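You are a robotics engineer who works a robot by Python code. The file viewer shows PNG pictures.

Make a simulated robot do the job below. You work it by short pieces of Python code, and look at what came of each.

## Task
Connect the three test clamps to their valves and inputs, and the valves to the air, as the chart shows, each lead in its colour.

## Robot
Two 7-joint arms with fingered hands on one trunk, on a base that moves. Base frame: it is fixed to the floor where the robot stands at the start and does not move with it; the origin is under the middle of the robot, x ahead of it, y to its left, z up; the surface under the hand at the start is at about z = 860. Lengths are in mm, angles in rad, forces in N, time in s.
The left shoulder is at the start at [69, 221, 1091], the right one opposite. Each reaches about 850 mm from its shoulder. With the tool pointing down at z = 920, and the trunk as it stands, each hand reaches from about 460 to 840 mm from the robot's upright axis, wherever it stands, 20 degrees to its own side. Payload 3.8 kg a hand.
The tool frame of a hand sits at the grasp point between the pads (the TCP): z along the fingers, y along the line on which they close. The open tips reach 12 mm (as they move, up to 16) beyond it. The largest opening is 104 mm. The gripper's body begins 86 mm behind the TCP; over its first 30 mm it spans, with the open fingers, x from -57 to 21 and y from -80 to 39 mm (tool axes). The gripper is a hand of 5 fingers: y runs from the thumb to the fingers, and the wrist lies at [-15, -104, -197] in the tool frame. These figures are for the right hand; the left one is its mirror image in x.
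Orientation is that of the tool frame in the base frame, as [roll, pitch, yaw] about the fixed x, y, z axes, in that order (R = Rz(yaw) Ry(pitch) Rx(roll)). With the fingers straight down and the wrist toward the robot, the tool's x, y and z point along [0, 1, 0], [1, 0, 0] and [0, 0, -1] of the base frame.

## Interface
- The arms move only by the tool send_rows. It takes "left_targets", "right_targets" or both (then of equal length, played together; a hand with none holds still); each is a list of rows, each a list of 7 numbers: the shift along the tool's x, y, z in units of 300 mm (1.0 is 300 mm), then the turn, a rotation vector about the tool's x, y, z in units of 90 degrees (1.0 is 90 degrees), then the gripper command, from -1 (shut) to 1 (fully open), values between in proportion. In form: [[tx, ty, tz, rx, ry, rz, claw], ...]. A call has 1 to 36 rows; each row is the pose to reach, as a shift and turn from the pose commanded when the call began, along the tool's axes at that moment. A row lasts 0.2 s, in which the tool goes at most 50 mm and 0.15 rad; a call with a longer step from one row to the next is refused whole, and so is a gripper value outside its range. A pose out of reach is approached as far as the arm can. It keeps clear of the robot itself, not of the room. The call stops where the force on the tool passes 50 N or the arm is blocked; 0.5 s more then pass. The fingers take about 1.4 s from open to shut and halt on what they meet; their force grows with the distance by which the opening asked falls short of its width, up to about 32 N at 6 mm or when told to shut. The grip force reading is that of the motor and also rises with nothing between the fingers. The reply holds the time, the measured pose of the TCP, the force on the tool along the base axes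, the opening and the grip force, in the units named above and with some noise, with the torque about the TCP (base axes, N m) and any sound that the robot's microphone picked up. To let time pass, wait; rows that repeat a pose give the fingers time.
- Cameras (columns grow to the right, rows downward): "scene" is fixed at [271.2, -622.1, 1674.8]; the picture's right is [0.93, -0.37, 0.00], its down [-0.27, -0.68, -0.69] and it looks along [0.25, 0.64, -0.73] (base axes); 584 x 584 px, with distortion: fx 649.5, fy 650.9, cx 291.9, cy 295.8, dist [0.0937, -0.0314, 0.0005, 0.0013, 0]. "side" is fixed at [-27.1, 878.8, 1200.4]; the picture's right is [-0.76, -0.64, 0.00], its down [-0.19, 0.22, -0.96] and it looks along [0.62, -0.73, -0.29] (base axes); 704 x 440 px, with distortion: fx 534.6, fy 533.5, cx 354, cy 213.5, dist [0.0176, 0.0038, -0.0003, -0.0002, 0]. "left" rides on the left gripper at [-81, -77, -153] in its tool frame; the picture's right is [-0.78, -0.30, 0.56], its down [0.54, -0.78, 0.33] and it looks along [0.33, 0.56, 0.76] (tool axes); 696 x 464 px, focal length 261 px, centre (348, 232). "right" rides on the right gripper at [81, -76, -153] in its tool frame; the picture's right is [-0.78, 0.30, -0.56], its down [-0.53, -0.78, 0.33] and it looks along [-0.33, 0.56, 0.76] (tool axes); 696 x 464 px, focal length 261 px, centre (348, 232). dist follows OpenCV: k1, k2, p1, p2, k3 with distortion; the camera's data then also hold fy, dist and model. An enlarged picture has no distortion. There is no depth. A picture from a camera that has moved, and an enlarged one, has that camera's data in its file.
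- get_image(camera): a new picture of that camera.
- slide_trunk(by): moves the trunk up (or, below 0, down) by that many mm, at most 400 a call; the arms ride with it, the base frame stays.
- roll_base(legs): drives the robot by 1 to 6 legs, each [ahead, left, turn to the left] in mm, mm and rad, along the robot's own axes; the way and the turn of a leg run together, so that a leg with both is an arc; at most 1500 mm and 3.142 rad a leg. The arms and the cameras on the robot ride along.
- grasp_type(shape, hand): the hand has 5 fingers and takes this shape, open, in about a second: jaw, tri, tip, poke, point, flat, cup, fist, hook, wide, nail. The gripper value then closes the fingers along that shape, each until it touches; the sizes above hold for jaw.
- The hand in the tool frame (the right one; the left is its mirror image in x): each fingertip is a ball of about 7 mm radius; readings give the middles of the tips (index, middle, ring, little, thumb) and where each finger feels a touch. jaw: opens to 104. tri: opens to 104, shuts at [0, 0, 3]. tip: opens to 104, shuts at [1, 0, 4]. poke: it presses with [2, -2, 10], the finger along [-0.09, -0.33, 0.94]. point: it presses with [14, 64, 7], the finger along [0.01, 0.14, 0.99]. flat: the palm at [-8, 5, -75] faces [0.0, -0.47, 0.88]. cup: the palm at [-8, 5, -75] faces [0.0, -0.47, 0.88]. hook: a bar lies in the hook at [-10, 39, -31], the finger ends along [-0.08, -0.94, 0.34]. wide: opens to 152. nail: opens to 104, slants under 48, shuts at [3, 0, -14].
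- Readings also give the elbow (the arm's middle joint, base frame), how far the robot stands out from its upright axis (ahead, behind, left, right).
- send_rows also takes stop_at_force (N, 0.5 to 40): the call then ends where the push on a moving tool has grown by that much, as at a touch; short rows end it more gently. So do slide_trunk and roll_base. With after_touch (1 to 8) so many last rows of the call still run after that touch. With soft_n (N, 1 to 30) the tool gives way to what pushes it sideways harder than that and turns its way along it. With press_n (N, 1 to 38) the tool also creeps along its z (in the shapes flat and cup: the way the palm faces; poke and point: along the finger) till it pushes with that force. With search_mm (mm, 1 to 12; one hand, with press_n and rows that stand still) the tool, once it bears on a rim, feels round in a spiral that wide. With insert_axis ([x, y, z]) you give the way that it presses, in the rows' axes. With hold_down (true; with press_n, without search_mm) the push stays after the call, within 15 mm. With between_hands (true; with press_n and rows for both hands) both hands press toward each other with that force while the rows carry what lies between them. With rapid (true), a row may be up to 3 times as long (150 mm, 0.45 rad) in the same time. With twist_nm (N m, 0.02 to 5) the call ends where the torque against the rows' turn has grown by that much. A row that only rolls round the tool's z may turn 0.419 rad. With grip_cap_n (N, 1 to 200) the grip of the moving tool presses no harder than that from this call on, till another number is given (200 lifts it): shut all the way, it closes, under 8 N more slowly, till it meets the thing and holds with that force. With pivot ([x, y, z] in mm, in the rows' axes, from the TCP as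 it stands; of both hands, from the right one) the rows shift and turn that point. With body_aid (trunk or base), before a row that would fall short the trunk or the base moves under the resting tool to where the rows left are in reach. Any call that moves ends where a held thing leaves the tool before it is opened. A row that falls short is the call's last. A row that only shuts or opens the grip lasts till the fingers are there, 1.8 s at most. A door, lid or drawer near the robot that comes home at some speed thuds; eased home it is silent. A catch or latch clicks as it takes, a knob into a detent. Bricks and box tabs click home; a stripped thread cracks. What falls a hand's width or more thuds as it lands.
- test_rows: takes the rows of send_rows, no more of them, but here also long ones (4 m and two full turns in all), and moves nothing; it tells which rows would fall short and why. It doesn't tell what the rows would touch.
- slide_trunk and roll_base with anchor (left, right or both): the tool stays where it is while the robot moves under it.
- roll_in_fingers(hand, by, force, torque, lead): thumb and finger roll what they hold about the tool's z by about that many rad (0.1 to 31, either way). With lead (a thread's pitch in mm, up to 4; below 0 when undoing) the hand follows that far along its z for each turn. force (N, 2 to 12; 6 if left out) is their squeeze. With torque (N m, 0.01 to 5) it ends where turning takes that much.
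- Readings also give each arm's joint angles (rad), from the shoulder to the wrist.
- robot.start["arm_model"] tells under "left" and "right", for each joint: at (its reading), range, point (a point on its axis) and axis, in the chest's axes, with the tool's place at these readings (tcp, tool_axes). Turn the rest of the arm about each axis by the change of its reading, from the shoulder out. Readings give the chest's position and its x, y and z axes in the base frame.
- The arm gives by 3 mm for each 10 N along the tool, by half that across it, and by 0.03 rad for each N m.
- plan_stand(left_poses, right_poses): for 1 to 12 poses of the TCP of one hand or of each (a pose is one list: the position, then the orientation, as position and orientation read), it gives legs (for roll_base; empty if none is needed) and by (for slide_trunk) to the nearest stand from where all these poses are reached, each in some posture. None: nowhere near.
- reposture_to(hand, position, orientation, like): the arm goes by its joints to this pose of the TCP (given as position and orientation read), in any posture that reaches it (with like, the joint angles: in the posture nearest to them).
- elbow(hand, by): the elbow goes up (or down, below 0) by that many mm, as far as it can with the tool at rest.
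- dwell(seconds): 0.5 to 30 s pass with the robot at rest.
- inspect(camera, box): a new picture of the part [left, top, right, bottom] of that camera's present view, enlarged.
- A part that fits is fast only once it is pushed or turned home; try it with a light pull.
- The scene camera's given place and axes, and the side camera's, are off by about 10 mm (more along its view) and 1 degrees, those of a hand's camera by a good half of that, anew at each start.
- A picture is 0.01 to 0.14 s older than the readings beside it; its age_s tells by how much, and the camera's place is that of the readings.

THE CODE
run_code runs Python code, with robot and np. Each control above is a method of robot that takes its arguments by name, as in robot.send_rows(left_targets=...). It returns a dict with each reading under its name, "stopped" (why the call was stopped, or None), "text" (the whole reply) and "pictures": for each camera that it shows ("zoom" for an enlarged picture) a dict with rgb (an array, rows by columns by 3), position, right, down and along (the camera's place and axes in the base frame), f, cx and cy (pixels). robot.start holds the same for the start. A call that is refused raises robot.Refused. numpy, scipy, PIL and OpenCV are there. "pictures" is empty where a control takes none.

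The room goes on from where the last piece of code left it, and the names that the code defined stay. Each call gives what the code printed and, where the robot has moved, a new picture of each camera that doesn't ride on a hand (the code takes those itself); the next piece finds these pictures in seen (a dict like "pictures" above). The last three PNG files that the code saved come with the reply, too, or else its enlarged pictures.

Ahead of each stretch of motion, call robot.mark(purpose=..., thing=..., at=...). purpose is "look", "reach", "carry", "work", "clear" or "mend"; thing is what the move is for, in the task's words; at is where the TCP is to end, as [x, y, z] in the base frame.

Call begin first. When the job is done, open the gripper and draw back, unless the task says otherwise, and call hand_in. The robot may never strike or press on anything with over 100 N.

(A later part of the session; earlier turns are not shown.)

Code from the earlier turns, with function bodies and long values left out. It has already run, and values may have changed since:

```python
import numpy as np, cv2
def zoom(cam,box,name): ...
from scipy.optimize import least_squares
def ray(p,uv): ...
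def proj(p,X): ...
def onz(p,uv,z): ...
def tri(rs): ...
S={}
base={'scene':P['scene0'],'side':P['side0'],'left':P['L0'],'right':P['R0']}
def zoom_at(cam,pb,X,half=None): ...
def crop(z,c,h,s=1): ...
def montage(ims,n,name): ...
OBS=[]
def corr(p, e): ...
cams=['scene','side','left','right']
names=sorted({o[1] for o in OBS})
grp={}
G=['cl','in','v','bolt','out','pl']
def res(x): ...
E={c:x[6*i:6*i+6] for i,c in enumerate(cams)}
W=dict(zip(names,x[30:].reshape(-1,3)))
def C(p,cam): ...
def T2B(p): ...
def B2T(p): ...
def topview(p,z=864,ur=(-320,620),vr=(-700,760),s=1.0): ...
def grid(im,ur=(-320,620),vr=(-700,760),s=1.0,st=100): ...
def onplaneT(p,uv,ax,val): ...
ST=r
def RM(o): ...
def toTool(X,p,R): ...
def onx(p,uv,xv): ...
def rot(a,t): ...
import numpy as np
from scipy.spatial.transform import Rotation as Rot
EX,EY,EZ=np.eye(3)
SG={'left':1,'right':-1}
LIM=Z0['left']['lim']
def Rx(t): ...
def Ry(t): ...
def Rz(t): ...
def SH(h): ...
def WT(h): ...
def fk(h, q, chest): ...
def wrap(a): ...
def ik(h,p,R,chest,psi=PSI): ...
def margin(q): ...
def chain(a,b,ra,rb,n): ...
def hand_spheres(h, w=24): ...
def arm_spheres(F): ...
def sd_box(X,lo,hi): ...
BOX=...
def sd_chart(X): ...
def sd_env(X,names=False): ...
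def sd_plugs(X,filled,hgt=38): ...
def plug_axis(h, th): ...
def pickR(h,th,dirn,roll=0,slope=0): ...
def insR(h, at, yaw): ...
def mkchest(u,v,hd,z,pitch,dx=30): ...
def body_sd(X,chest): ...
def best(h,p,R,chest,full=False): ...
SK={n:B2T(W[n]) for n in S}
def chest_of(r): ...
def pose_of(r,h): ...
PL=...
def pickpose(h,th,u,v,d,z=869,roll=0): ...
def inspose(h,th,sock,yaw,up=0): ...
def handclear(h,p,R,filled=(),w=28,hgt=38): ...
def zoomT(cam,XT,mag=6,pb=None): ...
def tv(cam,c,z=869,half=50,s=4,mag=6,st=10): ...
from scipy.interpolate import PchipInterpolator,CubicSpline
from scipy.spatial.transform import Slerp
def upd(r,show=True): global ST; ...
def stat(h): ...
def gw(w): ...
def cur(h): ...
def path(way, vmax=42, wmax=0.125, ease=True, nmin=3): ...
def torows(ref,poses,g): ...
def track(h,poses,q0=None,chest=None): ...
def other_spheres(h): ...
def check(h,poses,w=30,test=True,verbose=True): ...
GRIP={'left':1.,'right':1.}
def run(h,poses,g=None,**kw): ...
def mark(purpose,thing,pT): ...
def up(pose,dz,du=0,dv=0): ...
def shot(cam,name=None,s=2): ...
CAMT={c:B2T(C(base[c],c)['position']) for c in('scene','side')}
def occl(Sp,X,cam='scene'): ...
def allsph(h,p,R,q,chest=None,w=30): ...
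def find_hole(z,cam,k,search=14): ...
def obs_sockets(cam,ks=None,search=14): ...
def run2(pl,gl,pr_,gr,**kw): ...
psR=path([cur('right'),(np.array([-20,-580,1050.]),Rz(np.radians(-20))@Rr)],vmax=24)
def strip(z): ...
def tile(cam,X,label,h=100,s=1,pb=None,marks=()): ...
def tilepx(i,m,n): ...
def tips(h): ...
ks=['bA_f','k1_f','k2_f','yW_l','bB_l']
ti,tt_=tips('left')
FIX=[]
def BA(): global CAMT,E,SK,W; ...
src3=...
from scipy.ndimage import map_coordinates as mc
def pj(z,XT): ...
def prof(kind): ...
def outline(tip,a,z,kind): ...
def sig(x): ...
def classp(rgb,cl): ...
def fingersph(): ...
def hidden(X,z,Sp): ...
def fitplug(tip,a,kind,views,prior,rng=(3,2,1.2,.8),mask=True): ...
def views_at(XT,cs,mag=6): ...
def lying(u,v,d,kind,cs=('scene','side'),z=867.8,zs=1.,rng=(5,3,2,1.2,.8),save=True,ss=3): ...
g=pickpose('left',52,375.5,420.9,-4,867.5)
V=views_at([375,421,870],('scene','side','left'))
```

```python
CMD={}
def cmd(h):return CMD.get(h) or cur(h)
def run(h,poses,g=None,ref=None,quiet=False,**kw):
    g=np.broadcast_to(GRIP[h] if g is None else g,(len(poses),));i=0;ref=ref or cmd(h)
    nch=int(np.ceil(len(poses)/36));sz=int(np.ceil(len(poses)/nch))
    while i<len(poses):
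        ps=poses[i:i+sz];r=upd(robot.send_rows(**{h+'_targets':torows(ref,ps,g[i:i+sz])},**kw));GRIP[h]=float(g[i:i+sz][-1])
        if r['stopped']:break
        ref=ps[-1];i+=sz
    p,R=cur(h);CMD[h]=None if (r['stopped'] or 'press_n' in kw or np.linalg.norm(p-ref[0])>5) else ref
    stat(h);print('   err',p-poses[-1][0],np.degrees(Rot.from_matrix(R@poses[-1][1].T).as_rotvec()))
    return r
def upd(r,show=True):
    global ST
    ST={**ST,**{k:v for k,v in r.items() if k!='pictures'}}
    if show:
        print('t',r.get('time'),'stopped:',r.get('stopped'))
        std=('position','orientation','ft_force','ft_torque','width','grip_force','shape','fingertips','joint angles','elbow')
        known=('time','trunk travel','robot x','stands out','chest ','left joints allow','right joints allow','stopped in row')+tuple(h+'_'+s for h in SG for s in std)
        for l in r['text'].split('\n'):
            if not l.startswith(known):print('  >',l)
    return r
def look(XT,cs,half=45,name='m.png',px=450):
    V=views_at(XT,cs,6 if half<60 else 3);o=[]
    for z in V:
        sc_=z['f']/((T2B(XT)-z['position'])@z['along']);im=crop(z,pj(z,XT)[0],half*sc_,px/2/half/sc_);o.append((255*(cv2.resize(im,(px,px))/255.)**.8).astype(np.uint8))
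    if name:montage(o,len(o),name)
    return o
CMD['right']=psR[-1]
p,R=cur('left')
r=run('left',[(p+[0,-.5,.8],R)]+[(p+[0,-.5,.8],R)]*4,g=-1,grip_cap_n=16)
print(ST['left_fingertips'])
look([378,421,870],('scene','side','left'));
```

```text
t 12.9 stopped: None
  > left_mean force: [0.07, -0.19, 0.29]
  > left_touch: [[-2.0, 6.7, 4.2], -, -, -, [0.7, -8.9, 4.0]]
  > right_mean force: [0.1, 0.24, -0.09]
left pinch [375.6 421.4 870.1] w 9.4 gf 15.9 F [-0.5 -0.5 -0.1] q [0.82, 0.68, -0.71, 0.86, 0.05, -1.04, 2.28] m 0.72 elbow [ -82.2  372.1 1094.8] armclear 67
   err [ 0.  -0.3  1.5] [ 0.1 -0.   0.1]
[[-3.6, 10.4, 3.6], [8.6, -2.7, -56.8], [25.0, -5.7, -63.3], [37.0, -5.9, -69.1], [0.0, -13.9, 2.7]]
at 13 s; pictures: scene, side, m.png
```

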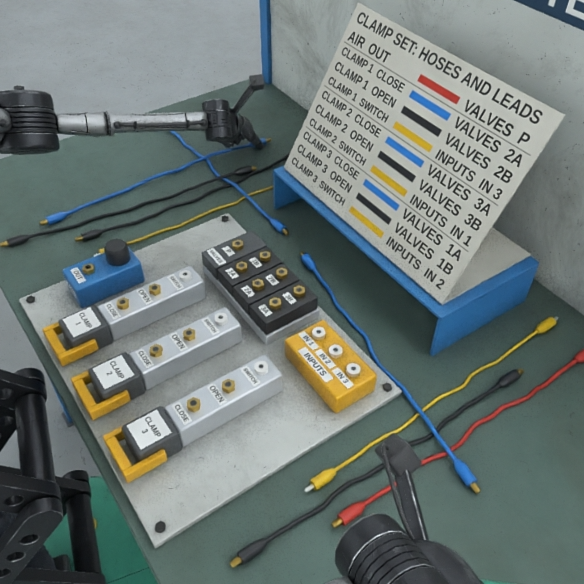

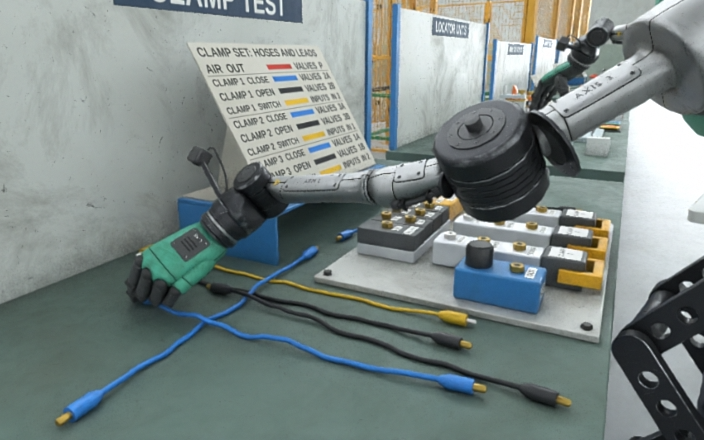

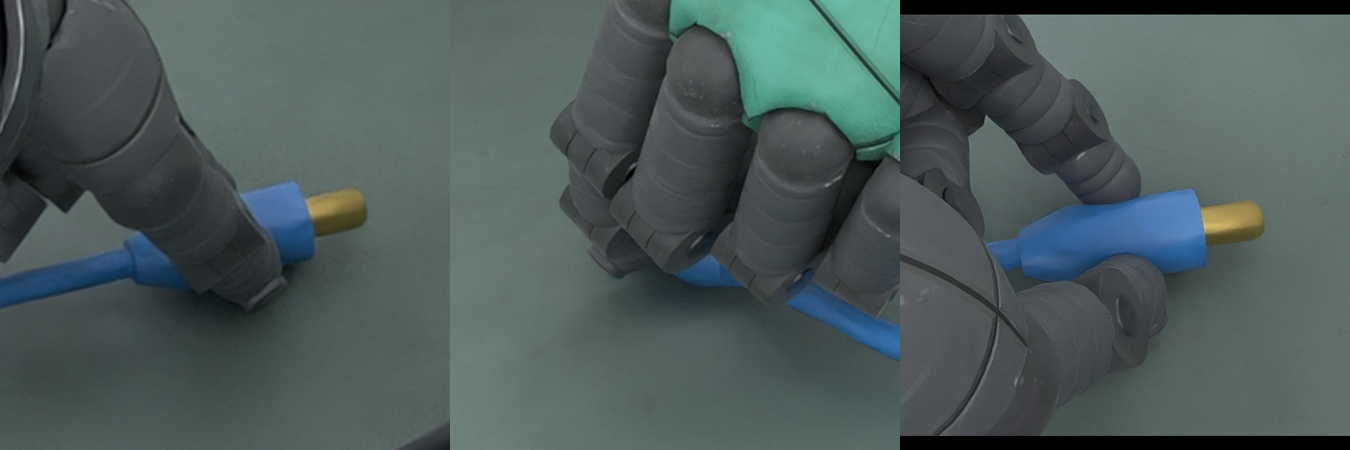

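```python
INH={}
def inhand(h,kind,cs,th=52,rng=(4,2.5,1.5,1,.8),save=True,init=None,pw=1.):
    p,R=cur(h);f=np.array(ST[h+'_fingertips']);mid=(f[0]+f[4])/2;cl=f[0]-f[4];cl/=np.linalg.norm(cl)
    if init is not None:t0,a0=init
    elif INH.get(h) is not None:t0,a0=INH[h]
    else:
        a0=plug_axis(h,np.radians(th));a0=a0-cl*(a0@cl);a0/=np.linalg.norm(a0);t0=mid+a0*30
    V=views_at(p+R@(t0-a0*15),cs);mw=p+R@mid;cw=R@cl
    def prior(t,b):
        d=mw-t;d=d-b*(d@b);return np.r_[d@cw/(.7*pw),d@np.cross(b,cw)/(2*pw),(b@cw)/np.radians(5*pw),np.cross(b,R@a0)/np.radians(15)]
    t,b,tl,n,sd=fitplug(p+R@t0,R@a0,kind,V,prior,rng)
    INH[h]=((t-p)@R,b@R);d=mw-t;al=-(d@b);d=d+b*al
    print('in hand: tip',INH[h][0],'theta %.1f skew %.1f'%(np.degrees(np.arctan2(INH[h][1][0]*-SG[h],INH[h][1][2])),np.degrees(np.arcsin(INH[h][1][1]))),'pinch from tip %.1f off-axis %.1f %.1f'%(al,d@cw,d@np.cross(b,cw)),'edges',n,'sd',sd,'\n   world tip',t,'tilt from down',np.degrees(b[:2]))
    if save:montage(tl,len(tl),'m.png')
    return t,b,tl
inhand('left','blue',('scene','side','left'));
```

```text
in hand: tip [-23.2  -6.8  22. ] theta 55.1 skew -9.5 pinch from tip 28.8 off-axis 0.5 3.2 edges [30, 0, 26] sd [0.3 0.4 0.4 0.9 0.3] 
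   world tip [404.6 412.6 870. ] tilt from down [ 55.7 -13.2]
at 13 s; pictures: m.png
```

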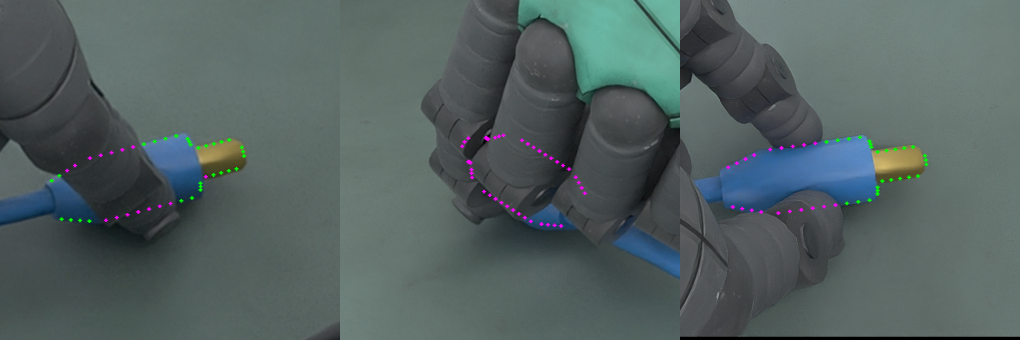

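```python
mark('mend','blue lead',[374,419.5,868])
p,R=cur('left');c0=cmd('left')
rows=[(c0[0]+np.array([-1,-1,0.]),c0[1]),(c0[0]+np.array([-1,-1,-1.2]),c0[1]),(c0[0]+np.array([-1,-1,-2.8]),c0[1]),(c0[0]+np.array([-1,-1,-2.8]),c0[1])]
r=run('left',rows,g=gw(22));print(ST['left_fingertips'])
o=lying(375,420,-10,'blue',('scene','left'))
```

```text
t 14.8 stopped: None
  > left_touch: [-, -, -, -, [4.7, -22.6, 11.0]]
left pinch [374.3 421.9 869.3] w 23.6 gf 9.6 F [0.4 1.3 2.8] q [0.82, 0.67, -0.71, 0.86, 0.05, -1.04, 2.28] m 0.72 elbow [ -84.2  369.2 1097.3] armclear 67
   err [-0.3  1.2  3.5] [ 0.  -0.1  0.1]
[[0.5, 17.9, 3.5], [8.8, -4.1, -49.4], [25.0, -7.4, -58.3], [36.5, -7.9, -64.3], [-0.9, -20.5, 2.6]]
plug pinch u,v,dir,z,slope [375.7 418.9  -6.7 868.4  -0. ] edges [29, 36] sd [0.2 0.3 0.4 0.6 0.3]
at 15 s; pictures: scene, side, m.png
```

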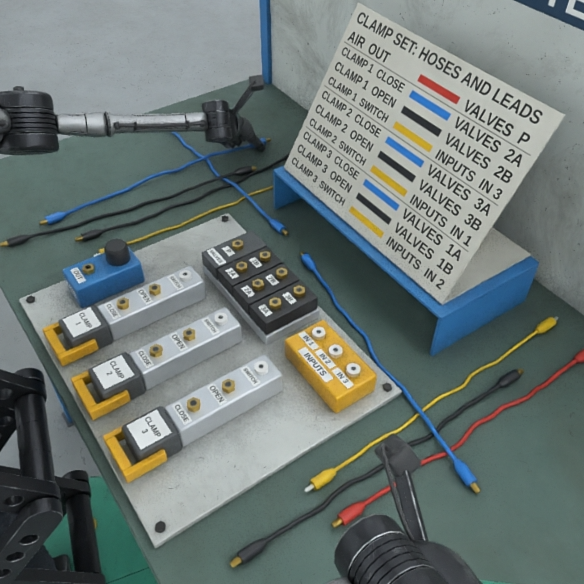

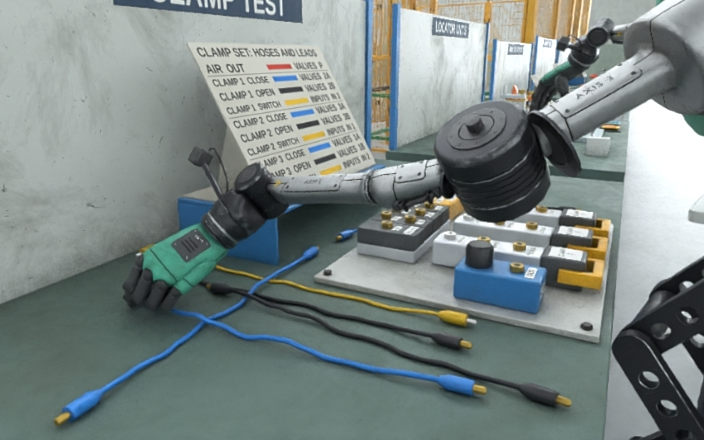

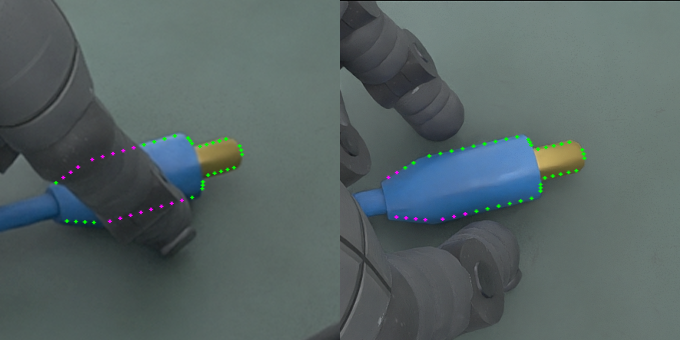

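```python
c0=cmd('left')
mark('reach','blue lead',[374,419.5,868])
r=run('left',[(c0[0]+np.array([0,-1.5,0.]),c0[1])]*4,g=-1,grip_cap_n=16);print(ST['left_fingertips'])
INH['left']=None
inhand('left','blue',('scene','left'));
```

```text
t 16.0 stopped: None
  > left_mean force: [0.28, -0.61, 2.77]
  > left_touch: [[-0.2, 6.8, 2.3], -, -, -, [-0.9, -9.5, 3.5]]
  > right_mean force: [0.25, -0.23, -0.09]
left pinch [375.  419.7 868. ] w 17.2 gf 16.1 F [0.6 0.2 3. ] q [0.82, 0.67, -0.71, 0.86, 0.04, -1.04, 2.29] m 0.71 elbow [ -84.2  369.2 1097.3] armclear 66
   err [0.4 0.5 2.2] [ 0.2 -0.   0.1]
[[-1.0, 11.7, 3.0], [8.9, -2.2, -58.3], [24.9, -6.7, -65.3], [36.9, -6.0, -70.1], [-2.0, -14.0, 2.4]]
in hand: tip [-24.3  -5.   20.4] theta 52.9 skew -2.5 pinch from tip 29.0 off-axis 2.6 0.5 edges [30, 31] sd [0.2 0.2 0.4 0.6 0.3] 
   world tip [404.  412.7 869.8] tilt from down [56.9 -6.3]
at 16 s; pictures: scene, side, m.png
```

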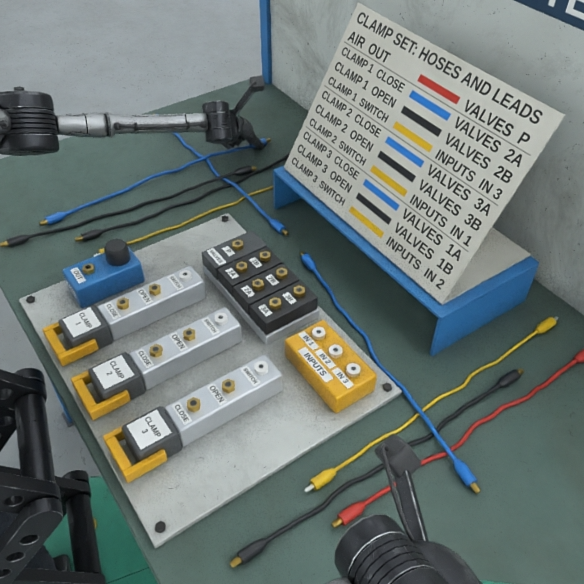

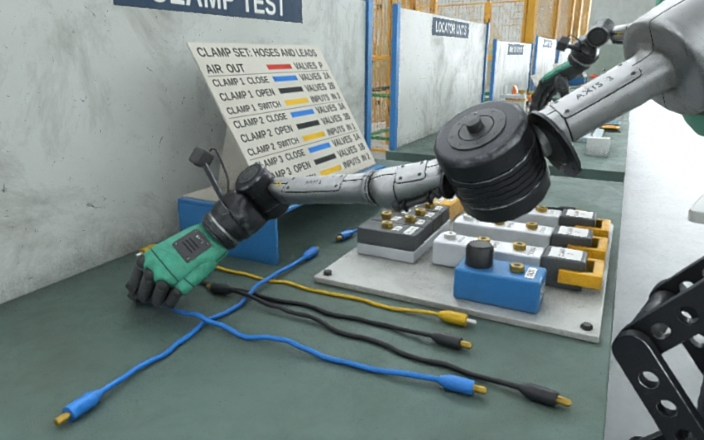

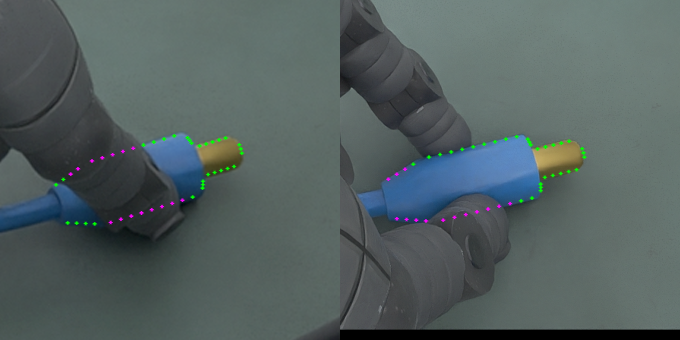

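```python
def inspose2(h,sock,yaw,hover,inh=None):
    t,a=inh or INH[h];R=insR(h,a,np.radians(yaw));return SK[sock]+[0,0,hover]-R@t,R
def mixR(A,B,t):return Slerp([0,1],Rot.from_matrix([A,B]))(t).as_matrix()
c0=cmd('left');hv=inspose2('left','C1C',-100,12)
way=[c0,up(c0,35,-5,0),(np.array([230,330,1020.]),mixR(c0[1],hv[1],.35)),(np.array([20,185,1050.]),mixR(c0[1],hv[1],.8)),up(hv,45),hv]
ps=path(way,vmax=35);check('left',ps,15)
for y in(-130,-115,-100,-85,-70):print(y,np.round(handclear('left',*inspose2('left','C1C',y,-13))))
```

```text
23 rows; min: hand 17@0, plugs 954@0, arm 69@0, other 454@19, body 121@20, joint% -14@18 table  jump 0.75 qend [1.91, 1.1, -2.42, 1.99, 2.7, -1.16, 3.13]
   test: left hand would fall short: row 16, 17, 18, 19, 20, 21, 22, 23 (row 16: joint 3, 7 at its end (1 is at the shoulder); short by 34.0 mm and 0.122 rad; another posture of the arm reaches the last pose; with body_aid the robot looks for a place from which the rows are in reach)
-130 [ 26. 954.]
-115 [ 26. 954.]
-100 [ 24. 954.]
-85 [ 20. 954.]
-70 [ 23. 954.]
at 16 s; pictures: scene, side
```

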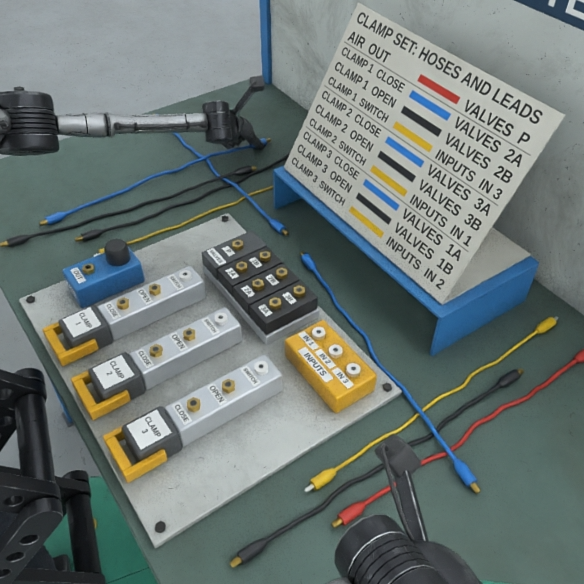

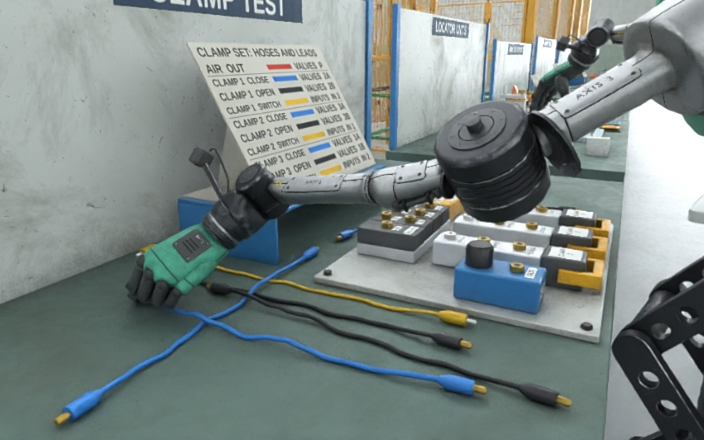

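```python
def branches(h,p,R,chest=None,show=True):
    chest=chest or chest_of(ST);q,sc_=best(h,p,R,chest,True);out={}
    for s in(1,-1):
        k=(np.sign(q[:,5])==s)&(np.abs(q[:,1])<1.75)
        if k.any():
            i=np.flatnonzero(k)[sc_[k].argmax()];out[s]=(sc_[i],q[i])
            if show:print('   q6%+d'%s,'%.2f'%sc_[i],q[i].round(2).tolist(),'elbow',fk(h,q[i],chest)['E'])
    return out
for nm,ps_ in(('C1C-100',hv),('C1C-125',inspose2('left','C1C',-125,12)),('2A-30',inspose2('left','2A',-30,12)),('2A-90',inspose2('left','2A',-90,12)),('bA_n',pickpose('left',52,*PL['bA_n'])),('bA_n150',pickpose('left',52,-60,400,150)),('bA_f',pickpose('left',52,*PL['bA_f'])),('mid45',pickpose('left',52,230,300,40))):
    print(nm);branches('left',*ps_)
def jpath(h,qs,n=24,chest=None):
    qs=np.array(qs);t=np.r_[0,np.cumsum(np.abs(np.diff(qs,axis=0)).max(1))];Q=PchipInterpolator(t,qs)(np.linspace(0,t[-1],n));F=fk(h,Q,chest or chest_of(ST));return Q,list(zip(F['p'],F['R']))
a_=up(c0,90,-20,0);qa=track('left',path([c0,a_]))[-1];qb=branches('left',*up(hv,70))[1][1]
Q,pp=jpath('left',[qa,qb],14)
for q,(p,R) in zip(Q,pp):print(p,(R@INH['left'][1]).round(2).tolist(),np.round(handclear('left',p,R)[0]))
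```

```text
C1C-100
   q6+1 0.52 [0.61, 1.17, -0.92, 1.99, -0.9, 1.46, 0.37] elbow [-155.5  481.6 1147.1]
   q6-1 0.35 [0.28, 0.98, -0.49, 1.99, 2.06, -1.65, -2.66] elbow [-183.6  463.  1088.6]
C1C-125
   q6+1 0.47 [1.65, 0.91, -2.09, 1.78, -0.61, 1.54, -0.07] elbow [ -57.8  412.3 1244.6]
   q6-1 0.11 [0.8, 0.91, -1.03, 1.78, 2.14, -1.87, -2.89] elbow [-107.4  423.4 1117.6]
2A-30
   q6+1 0.49 [0.13, 0.37, -0.19, 2.02, -2.06, 1.11, 1.36] elbow [-226.9  335.6  982. ]
   q6-1 0.49 [0.13, 0.37, -0.19, 2.02, 1.08, -1.11, -1.78] elbow [-226.9  335.6  982. ]
2A-90
   q6+1 0.62 [1.54, 0.65, -1.95, 1.16, -0.32, 1.39, 0.09] elbow [ -25.1  341.8 1223.3]
   q6-1 0.30 [0.93, 0.55, -0.83, 1.16, 2.02, -1.7, -2.71] elbow [ -63.2  331.  1102.9]
bA_n
   q6+1 0.49 [0.77, 1.5, -1.39, 1.4, -0.79, 1.51, 1.63] elbow [-198.8  523.1 1219.7]
   q6-1 0.49 [0.77, 1.5, -1.39, 1.4, 2.35, -1.51, -1.51] elbow [-198.8  523.1 1219.7]
bA_n150
   q6+1 0.38 [1.45, 1.3, -2.07, 1.45, -0.97, 1.63, 1.48] elbow [-140.2  493.  1220.8]
   q6-1 0.38 [1.45, 1.3, -2.07, 1.45, 2.17, -1.63, -1.66] elbow [-140.2  493.  1220.8]
bA_f
   q6+1 0.49 [1.4, 0.72, -2.08, 0.82, -2.32, 0.93, -0.38] elbow [ -39.9  364.9 1188.4]
   q6-1 0.51 [1.01, 0.74, -1.18, 0.82, 0.31, -1.07, 2.5] elbow [ -66.9  374.4 1129. ]
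mid45
   q6+1 0.35 [1.5, 0.5, -2.17, 1.09, -1.91, 1.65, 0.31] elbow [ -17.7  303.1 1205.1]
   q6-1 0.22 [0.64, -0.18, 0.3, 1.09, -1.21, -1.67, 2.49] elbow [-134.5  163.2 1028.3]
   q6+1 0.42 [0.5, 1.14, -0.61, 2.09, -0.86, 1.57, 0.56] elbow [-161.5  482.5 1141. ]
   q6-1 0.42 [0.5, 1.14, -0.61, 2.09, 2.28, -1.57, -2.58] elbow [-161.5  482.5 1141. ]
[352.3 419.3 958.8] [0.99, -0.11, 0.01] 97.0
[381.7 383.5 991.9] [0.92, -0.39, 0.09] 107.0
[ 397.8  339.  1026.3] [0.76, -0.64, 0.12] 98.0
[ 399.3  288.4 1058.8] [0.55, -0.83, 0.08] 56.0
[ 386.   234.8 1086.6] [0.32, -0.95, -0.02] 14.0
[ 358.5  181.9 1107.6] [0.09, -0.98, -0.16] 24.0
[ 318.4  132.9 1120.5] [-0.1, -0.94, -0.33] 69.0
[ 268.    91.3 1124.7] [-0.25, -0.83, -0.5] 112.0
[ 210.    59.9 1120.7] [-0.32, -0.67, -0.67] 153.0
[ 147.7   40.7 1109.4] [-0.33, -0.5, -0.8] 130.0
[  84.4   35.  1092.7] [-0.29, -0.33, -0.9] 114.0
[  23.2   43.4 1072.8] [-0.2, -0.18, -0.96] 108.0
[ -32.7   65.1 1052.3] [-0.1, -0.07, -0.99] 110.0
[ -80.8   98.7 1033.8] [0.0, -0.0, -1.0] 108.0
at 16 s; pictures: none, as the robot has not moved
```

```python
from scipy.optimize import minimize
def clear_batch(h,Q,w=20,chest=None):
    chest=chest or chest_of(ST);F=fk(h,Q,chest);Hs=hand_spheres(h,w)[[0,1,4,8,11,14,15,18,22,25,29,32,35,37,40,43,46,47,48,49]] if False else hand_spheres(h,w)[::2]
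    Hs=np.r_[Hs,hand_spheres(h,w)[-2:]]
    X=np.einsum('nij,kj->nki',F['R'],Hs[:,:3])+F['p'][:,None];A=arm_spheres(F)
    ce=np.minimum((sd_env(X)-Hs[:,3]).min(1),(sd_env(A[...,:3])-A[...,3]).min(1))
    cb=np.minimum((body_sd(X,chest)-Hs[:,3]).min(1),(body_sd(A[:,3:,:3],chest)-A[:,3:,3]).min(1))
    return F,ce,cb
def optpath(h,qa,qb,nmid=2,cl=70,extra=None,n=22,init=None,w=20):
    def mk(x):
        qs=np.r_[[qa],x.reshape(-1,7),[qb]];return CubicSpline(np.linspace(0,1,len(qs)),qs,bc_type='natural')(np.linspace(0,1,n))
    def res(x):
        Q=mk(x);F,ce,cb=clear_batch(h,Q,w);dp=np.diff(F['p'],axis=0);dr=(Rot.from_matrix(F['R'][1:])*Rot.from_matrix(F['R'][:-1]).inv()).as_rotvec()
        mm=np.minimum(Q-LIM[:,0],LIM[:,1]-Q)
        r=[dp.ravel()/25,dr.ravel()/.12,np.diff(Q,axis=0).ravel()/.15,np.maximum(0,cl-ce)/5,np.maximum(0,50-cb)/5,np.maximum(0,.25-mm).ravel()*20]
        if extra:r.append(extra(F))
        return np.concatenate(r)
    x0=init if init is not None else np.array([qa+(qb-qa)*t for t in np.linspace(0,1,nmid+2)[1:-1]]).ravel()
    s=least_squares(res,np.ravel(x0),max_nfev=40);Q=mk(s.x);F,ce,cb=clear_batch(h,Q,w)
    print('opt cost %.0f clear %.0f body %.0f len %.0f rot %.2f'%(s.cost,ce.min(),cb.min(),np.linalg.norm(np.diff(F['p'],axis=0),axis=1).sum(),(Rot.from_matrix(F['R'][1:])*Rot.from_matrix(F['R'][:-1]).inv()).magnitude().sum()))
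    return Q,list(zip(F['p'],F['R']))
def nearq(h,p,R,like,chest=None):
    q,sc_=best(h,p,R,chest or chest_of(ST),True);return q[(((q-like)**2).sum(1)+np.maximum(0,.4-sc_)*8).argmin()]
a_=up(c0,70,-15,0);qa=track('left',path([c0,a_]))[-1];b_=up(hv,55);qb=nearq('left',*b_,[.9,1.1,-1.3,2,-.7,1.4,.2])
Q,pp=optpath('left',qa,qb,extra=lambda F:np.maximum(0,np.linalg.norm(F['p']-[-50,420,870],axis=1)-440)/10)
for q,(p,R) in list(zip(Q,pp))[::2]:print(p,(R@INH['left'][1]).round(2).tolist(),q.round(2).tolist())
ps=path([c0,up(c0,25,-2,0)]+pp+[up(hv,25),hv],vmax=35);check('left',ps,15);
```

```text
opt cost 64 clear 69 body 121 len 597 rot 4.46
[357.3 419.3 938.8] [0.99, -0.11, 0.01] [0.77, 0.81, -0.65, 1.16, 0.13, -1.23, 2.22]
[372.5 407.5 954.1] [0.86, -0.5, 0.06] [0.7, 0.98, -0.71, 1.26, 0.19, -0.85, 2.05]
[361.4 377.6 968.3] [0.59, -0.81, 0.02] [0.65, 1.13, -0.78, 1.36, 0.23, -0.48, 1.87]
[329.7 339.8 982.2] [0.24, -0.97, -0.07] [0.61, 1.26, -0.84, 1.44, 0.24, -0.12, 1.69]
[286.3 302.1 997.7] [-0.1, -0.98, -0.2] [0.6, 1.36, -0.89, 1.5, 0.21, 0.21, 1.5]
[ 237.4  267.1 1012.2] [-0.37, -0.85, -0.36] [0.63, 1.42, -0.95, 1.55, 0.13, 0.5, 1.32]
[ 184.4  233.4 1021.7] [-0.54, -0.65, -0.54] [0.68, 1.45, -1.0, 1.6, 0.02, 0.76, 1.13]
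[ 127.8  198.6 1025.1] [-0.58, -0.41, -0.71] [0.75, 1.45, -1.06, 1.67, -0.12, 0.96, 0.95]
[  67.5  161.9 1024.5] [-0.51, -0.19, -0.84] [0.83, 1.42, -1.12, 1.76, -0.28, 1.13, 0.78]
[   5.9  128.7 1022.7] [-0.34, -0.04, -0.94] [0.92, 1.37, -1.19, 1.88, -0.45, 1.25, 0.62]
[ -53.4  105.3 1020.4] [-0.12, 0.01, -0.99] [1.01, 1.31, -1.26, 2.01, -0.63, 1.36, 0.46]
42 rows; min: hand 17@0, plugs 954@0, arm 69@0, other 451@38, body 121@39, joint% 38@39 table  jump 0.46 qend [0.3, 1.01, -0.53, 1.99, -1.06, 1.62, 0.47]
   test: left hand would fall short: row 26, 27, 28, 29, 30, 31, 32, 33, 34, 35, 36 (row 26: the arm would meet the robot's body; short by 10.0 mm and 2.827 rad; another posture of the arm reaches the last pose; with body_aid the robot looks for a place from which the rows are in reach)
at 16 s; pictures: scene, side
```

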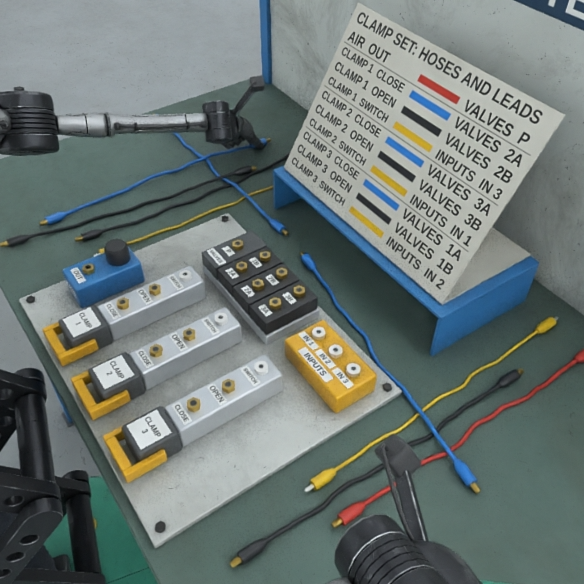

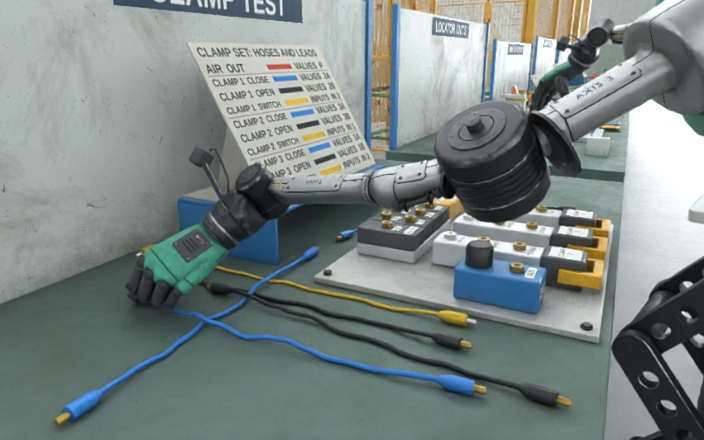

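```python
def torows(ref,poses,g):
    p0,R0=ref;g=np.broadcast_to(g,(len(poses),));o=[];last=np.zeros(3)
    for (p,R),gg in zip(poses,g):
        r=Rot.from_matrix(R0.T@R).as_rotvec();n=np.linalg.norm(r)
        if n>1e-6:
            r2=r-2*np.pi*r/n
            if np.linalg.norm(r2-last)<np.linalg.norm(r-last):r=r2
        last=r;o.append([float(x) for x in np.r_[(p-p0)@R0/300,r/(np.pi/2),gg]])
    return o
ps=path([c0,up(c0,25,-2,0)]+pp+[up(hv,25),hv],vmax=42,wmax=.135);check('left',ps,15)
print(np.linalg.norm(np.array(torows(c0,ps,-1))[:,3:6],axis=1).round(2).tolist())
```

```text
39 rows; min: hand 19@0, plugs 954@0, arm 70@0, other 454@35, body 121@36, joint% 45@35 table  jump 0.27 qend [1.46, 1.22, -1.89, 1.99, -0.65, 1.26, 0.16]
   test: every row is in reach
[0.0, 0.0, 0.03, 0.11, 0.2, 0.28, 0.36, 0.45, 0.53, 0.62, 0.7, 0.78, 0.87, 0.95, 1.03, 1.11, 1.2, 1.28, 1.36, 1.44, 1.52, 1.6, 1.68, 1.76, 1.84, 1.92, 1.99, 2.07, 2.15, 2.22, 2.29, 2.36, 2.43, 2.5, 2.57, 2.63, 2.67, 2.67, 2.67]
at 16 s; pictures: scene, side
```

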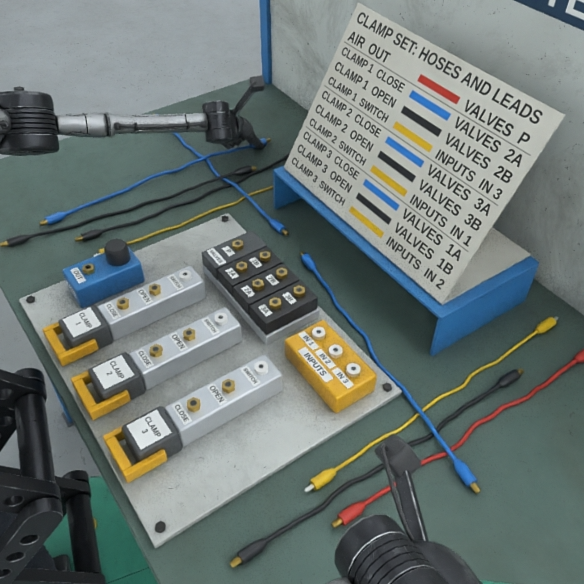

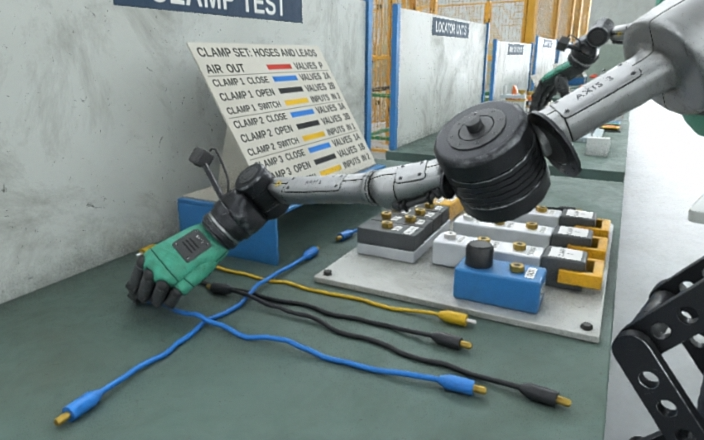

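```python
ch=chest_of(ST)
for k in('C1C','2A'):
  for y in range(-200,-89,10):
    p,R=inspose2('left',k,y,0);q,sc_=best('left',p,R,ch,True)
    kk=(q[:,5]<0)&(q[:,6]>1)&(q[:,4]>0) if len(q) else []
    if np.any(kk):
        i=np.flatnonzero(kk)[sc_[kk].argmax()];print(k,y,'%.2f'%sc_[i],q[i].round(2).tolist(),np.round(handclear('left',*inspose2('left',k,y,-13))[0]))
print('option B insertions and picks, for the winding')
for nm,ps_ in(('B pick bA_f',pickpose('left',-40,*PL['bA_f'])),('B pick 120',pickpose('left',-40,-50,400,120)),('B 2A 0',inspose('left',-40,'2A',0)),('B 2A -60',inspose('left',-40,'2A',-60)),('B 2A -120',inspose('left',-40,'2A',-120))):
    print(nm);branches('left',*ps_)
```

```text
C1C -200 0.16 [1.86, 0.08, -2.41, 1.56, 2.28, -1.84, 2.31] 26.0
C1C -190 0.15 [1.82, 0.17, -2.37, 1.54, 2.33, -1.85, 2.4] 27.0
C1C -180 0.18 [1.83, 0.24, -2.39, 1.53, 2.42, -1.82, 2.47] 27.0
C1C -170 0.21 [1.8, 0.34, -2.35, 1.54, 2.46, -1.8, 2.57] 27.0
C1C -160 0.25 [1.77, 0.46, -2.31, 1.57, 2.49, -1.76, 2.68] 27.0
C1C -150 0.23 [1.79, 0.54, -2.33, 1.61, 2.57, -1.68, 2.74] 24.0
C1C -140 0.20 [1.82, 0.63, -2.37, 1.66, 2.64, -1.59, 2.8] 24.0
C1C -130 0.14 [1.85, 0.71, -2.41, 1.72, 2.7, -1.48, 2.86] 26.0
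C1C -120 0.10 [1.9, 0.8, -2.47, 1.8, 2.75, -1.37, 2.91] 27.0
C1C -110 0.03 [1.96, 0.89, -2.54, 1.88, 2.81, -1.24, 2.94] 25.0
C1C -100 0.01 [-1.11, 2.17, 0.51, 1.97, 2.86, -1.11, 2.97] 24.0
C1C -90 -0.05 [-1.02, 2.09, 0.39, 2.06, 2.91, -0.96, 2.99] 21.0
2A -110 0.03 [1.49, 0.31, -2.05, 0.65, 2.82, -1.83, 2.97] 17.0
option B insertions and picks, for the winding
B pick bA_f
B pick 120
   q6+1 0.10 [1.57, 1.15, -2.4, 2.19, -2.48, 1.91, -1.37] elbow [-109.2  469.5 1224. ]
   q6-1 0.10 [1.57, 1.15, -2.4, 2.19, 0.66, -1.91, 1.77] elbow [-109.2  469.5 1224. ]
B 2A 0
   q6+1 0.30 [1.81, 0.01, -2.27, 1.6, -1.81, 1.69, 0.49] elbow [ -24.9  162.5 1289.4]
   q6-1 0.30 [1.81, 0.01, -2.27, 1.6, 1.33, -1.69, -2.65] elbow [ -24.9  162.5 1289.4]
B 2A -60
   q6+1 0.10 [1.92, 0.54, -2.43, 2.13, -2.76, 1.17, -0.0] elbow [ -22.8  320.5 1307.6]
   q6-1 0.38 [0.02, 0.13, -0.4, 2.13, -0.31, -1.24, 1.44] elbow [-277.5  271.2  960.8]
B 2A -120
   q6+1 0.35 [1.04, 1.0, -1.33, 1.78, -1.56, 0.51, -2.65] elbow [ -96.7  437.7 1158.9]
   q6-1 0.74 [0.37, 0.58, -0.38, 1.78, 1.16, -1.06, 0.34] elbow [-164.4  371.1 1023.4]
at 16 s; pictures: none, as the robot has not moved
```

```python
for y in(-140,-150,-160,-170):
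    hv=inspose2('left','C1C',y,12)
    Ry_=Rz(np.radians(-4+(y+4)*.4))@Rz(np.radians(4))@c0[1]
    def ori(yaw,pit):  # plug heading and pitch below the horizontal
        Rr=insR('left',INH['left'][1],np.radians(yaw));ax=Rz(np.radians(yaw))@EY;return rot(ax,-np.radians(90-pit))@Rr
    way=[c0,up(c0,30,-4,0),(np.array([300,380,985.]),ori(-6+(y+6)*.2,15)),(np.array([180,300,1030.]),ori(-6+(y+6)*.45,35)),(np.array([40,190,1045.]),ori(-6+(y+6)*.75,62)),up(hv,45),hv]
    ps=path(way,vmax=40,wmax=.13);print(y);check('left',ps,15)
```

```text
-140
46 rows; min: hand -36@27, plugs 954@0, arm 63@31, other 459@45, body 141@43, joint% -35@31 table NaN jump 0.95 qend [1.77, 0.69, -2.26, 1.68, 2.58, -1.64, 2.88]
   test: left hand would fall short: row 8, 9, 10, 11, 12, 13, 14, 15, 16, 17, 18, 19, 20, 21, 22, 23, 24, 25, 26, 27, 28 (row 8: the arm is stretched; short by 3.0 mm and 0.122 rad; another posture of the arm reaches the last pose; with body_aid the robot looks for a place from which the rows are in reach)
-150
47 rows; min: hand -38@27, plugs 954@0, arm 70@0, other 451@46, body 147@44, joint% -40@33 table NaN jump 0.70 qend [1.8, 0.57, -2.3, 1.63, 2.56, -1.71, 2.77]
   test: left hand would fall short: row 8, 9, 10, 11, 12, 13, 14, 15, 16, 17, 18, 19, 20, 21, 22, 23, 24, 25, 26, 27, 28, 29, 30 (row 8: the arm is stretched; short by 3.0 mm and 0.122 rad; another posture of the arm reaches the last pose; with body_aid the robot looks for a place from which the rows are in reach)
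-160
48 rows; min: hand -40@27, plugs 954@0, arm 70@0, other 443@47, body 153@45, joint% -55@34 table NaN jump 0.61 qend [1.8, 0.47, -2.3, 1.59, 2.51, -1.77, 2.69]
   test: left hand would fall short: row 8, 9, 10, 11, 12, 13, 14, 15, 16, 17, 18, 19, 20, 21, 22, 23, 24, 25, 26, 27, 28, 29, 30 (row 8: the arm is stretched; short by 4.0 mm and 0.157 rad; another posture of the arm reaches the last pose; with body_aid the robot looks for a place from which the rows are in reach)
-170
48 rows; min: hand -36@22, plugs 954@0, arm 70@0, other 431@45, body 156@45, joint% -61@35 table NaN jump 0.87 qend [1.81, 0.37, -2.31, 1.56, 2.45, -1.83, 2.6]
   test: left hand would fall short: row 7, 8, 9, 10, 11, 12, 13, 14, 15, 16, 17, 18, 19, 20, 21, 22, 23, 24, 25, 26, 27, 28, 29, 30, 31 (row 7: the arm is stretched; short by 2.0 mm and 0.07 rad; another posture of the arm reaches the last pose; with body_aid the robot looks for a place from which the rows are in reach)
at 16 s; pictures: scene, side
```

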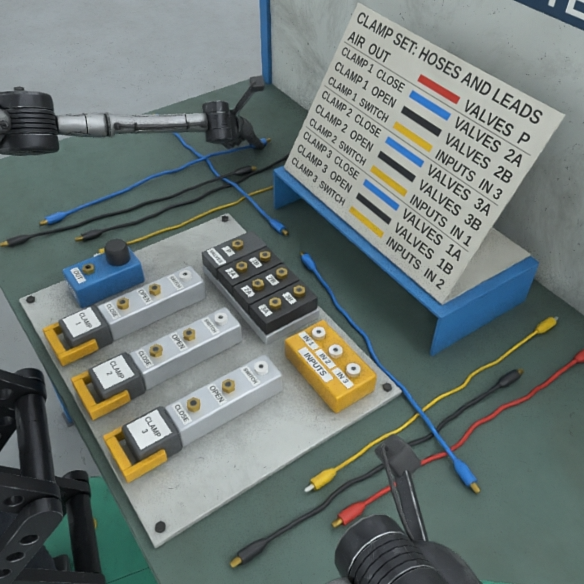

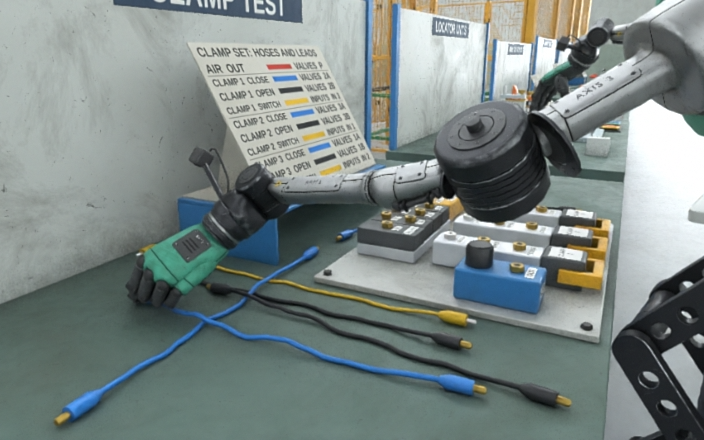

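```python
def ori(h,at,head,pit):
    # head: heading of the pin when level; pit: pitch of the pin below level. tool heading at pit=90 is head+180
    Rr=insR(h,at,np.radians(head+180));return rot(Rz(np.radians(head))@EY,-np.radians(90-pit))@Rr
at=INH['left'][1]
print(np.degrees(Rot.from_matrix(ori('left',at,-6.3,0)@c0[1].T).as_rotvec()))
for y in(-140,-150,-160,-170):
    hv=inspose2('left','C1C',y,12);hd=y+180
    way=[c0,up(c0,30,-4,0),(np.array([290,390,985.]),ori('left',at,-6+(hd+6)*.2,15)),(np.array([150,310,1030.]),ori('left',at,-6+(hd+6)*.5,42)),(np.array([10,190,1045.]),ori('left',at,-6+(hd+6)*.8,70)),up(hv,45),hv]
    ps=path(way,vmax=36,wmax=.13);print(y);check('left',ps,15)
```

```text
[-2.1  1.   0.1]
-140
22 rows; min: hand 17@0, plugs 954@0, arm 69@0, other 458@21, body 142@19, joint% 0@10 table  jump 0.51 qend [1.8, 0.67, -2.3, 1.68, 2.6, -1.62, 2.86]
   test: every row is in reach
-150
22 rows; min: hand 17@0, plugs 954@0, arm 69@0, other 451@21, body 148@19, joint% 1@9 table  jump 0.55 qend [1.8, 0.57, -2.3, 1.63, 2.56, -1.71, 2.77]
   test: every row is in reach
-160
22 rows; min: hand 17@0, plugs 954@0, arm 69@0, other 443@21, body 153@19, joint% 0@11 table  jump 0.48 qend [1.8, 0.47, -2.3, 1.59, 2.51, -1.77, 2.69]
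   test: every row is in reach
-170
22 rows; min: hand 17@0, plugs 954@0, arm 69@0, other 431@18, body 156@19, joint% 0@9 table  jump 0.43 qend [1.81, 0.37, -2.31, 1.56, 2.45, -1.83, 2.6]
   test: every row is in reach
at 16 s; pictures: scene, side
```

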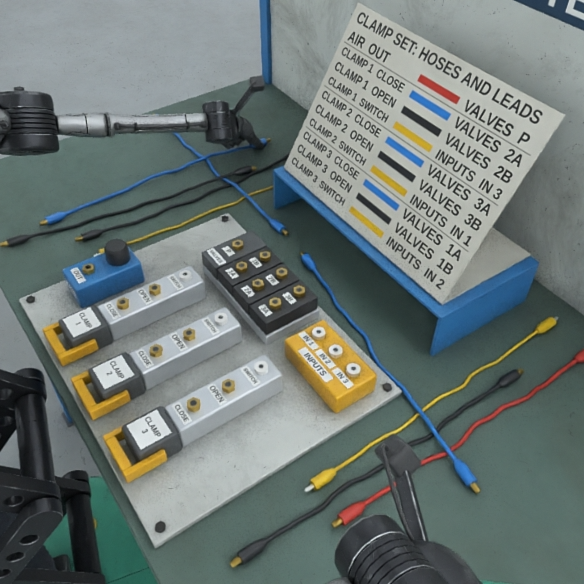

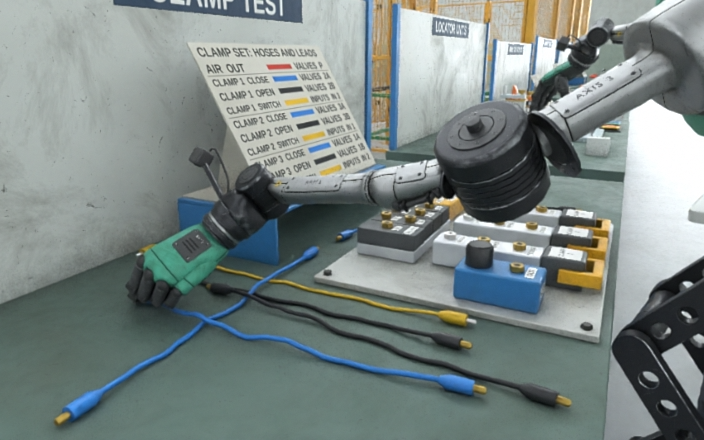

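```python
hv=inspose2('left','C1C',-155,14)
a_=up(c0,45,-10,0);qa=track('left',path([c0,a_]))[-1];b_=up(hv,40);qb=nearq('left',*b_,[1.8,.5,-2.3,1.6,2.53,-1.72,2.72])
Q,pp=optpath('left',qa,qb,cl=55,extra=lambda F:np.maximum(0,np.linalg.norm(F['p']-[-50,420,870],axis=1)-430)/10)
for q,(p,R) in list(zip(Q,pp))[::3]:print(p,(R@at).round(2).tolist(),q.round(2).tolist())
ps=path([c0,up(c0,20,-2,0)]+pp+[up(hv,20),hv],vmax=34,wmax=.12);o=check('left',ps,15)
```

```text
opt cost 34 clear 44 body 150 len 571 rot 1.76
[362.3 419.3 913.8] [0.99, -0.11, 0.01] [0.78, 0.77, -0.67, 1.07, 0.11, -1.17, 2.25]
[330.8 361.9 936.9] [0.99, -0.07, -0.14] [0.98, 0.85, -0.95, 1.22, 0.46, -1.43, 2.3]
[271.2 312.4 942.7] [0.93, -0.07, -0.36] [1.18, 0.91, -1.23, 1.34, 0.83, -1.63, 2.37]
[208.1 257.5 950.7] [0.83, -0.09, -0.56] [1.4, 0.91, -1.49, 1.43, 1.21, -1.74, 2.47]
[146.9 198.9 965.7] [0.7, -0.12, -0.71] [1.6, 0.86, -1.75, 1.48, 1.6, -1.76, 2.58]
[ 77.7 149.4 979.6] [0.52, -0.13, -0.85] [1.76, 0.77, -1.96, 1.54, 1.96, -1.76, 2.67]
[ -1.5 117.2 990.1] [0.27, -0.09, -0.96] [1.85, 0.66, -2.15, 1.6, 2.29, -1.76, 2.72]
[ -77.6  100.6 1005.8] [0.0, -0.0, -1.0] [1.91, 0.54, -2.31, 1.67, 2.6, -1.78, 2.76]
22 rows; min: hand 17@0, plugs 954@0, arm 69@0, other 448@21, body 151@19, joint% 0@10 table  jump 0.28 qend [1.79, 0.53, -2.28, 1.61, 2.53, -1.75, 2.74]
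   test: every row is in reach
at 16 s; pictures: scene, side
```

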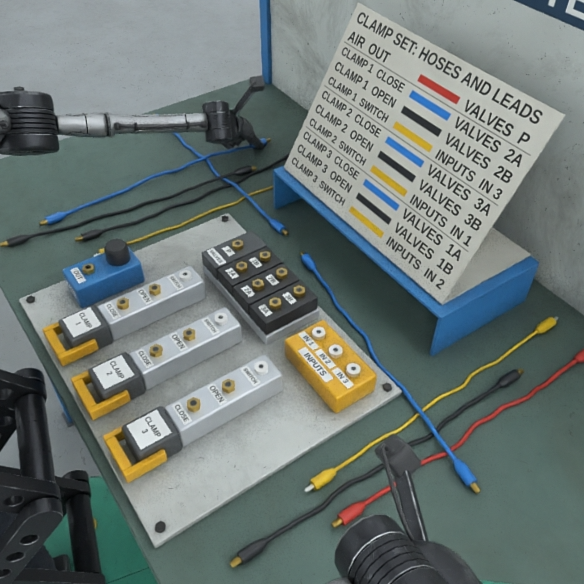

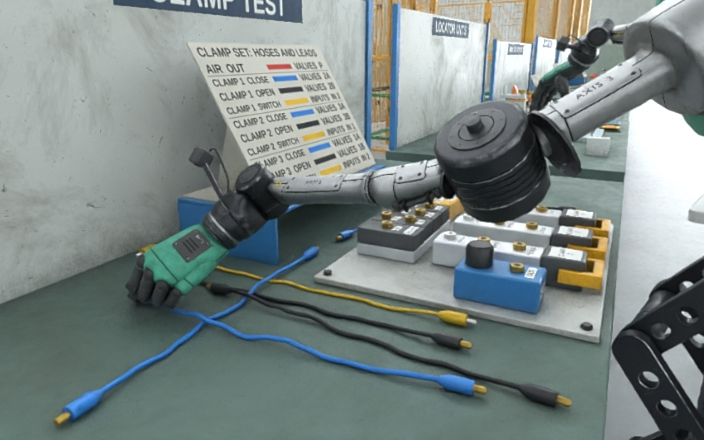

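```python
hd=25
way=[c0,up(c0,25,-3,0),(np.array([300,395,955.]),ori('left',at,-2,12)),(np.array([160,325,995.]),ori('left',at,8,38)),(np.array([10,205,1025.]),ori('left',at,19,70)),up(hv,40),hv]
ps=path(way,vmax=34,wmax=.12);o=check('left',ps,15)
mark('carry','blue lead to CLAMP 1 CLOSE',hv[0])
r=run('left',ps);print(ST['left_fingertips'])
shot('left','left');
```

```text
22 rows; min: hand 17@0, plugs 954@0, arm 69@0, other 447@21, body 151@19, joint% 1@7 table  jump 0.42 qend [1.82, 0.51, -2.32, 1.61, 2.55, -1.74, 2.72]
   test: every row is in reach
t 21.0 stopped: None
  > left_touch: [[0.1, 6.3, 4.2], -, -, -, [-0.9, -9.0, 3.7]]
left pinch [-81.2 100.8 966.3] w 12.0 gf 7.0 F [ 0.6  0.2 -0.5] q [1.66, 0.6, -2.1, 1.61, 2.42, -1.83, 2.84] m 0.17 elbow [ -20.2  331.3 1254.2] armclear 116
   err [-0.9  1.5  2.8] [ 0.   0.2 -0.5]
[[-1.3, 10.9, 4.2], [8.0, -2.7, -58.7], [24.3, -4.2, -66.4], [37.0, -6.2, -70.8], [-2.3, -14.0, 2.4]]
at 21 s; pictures: scene, side, left.png
```

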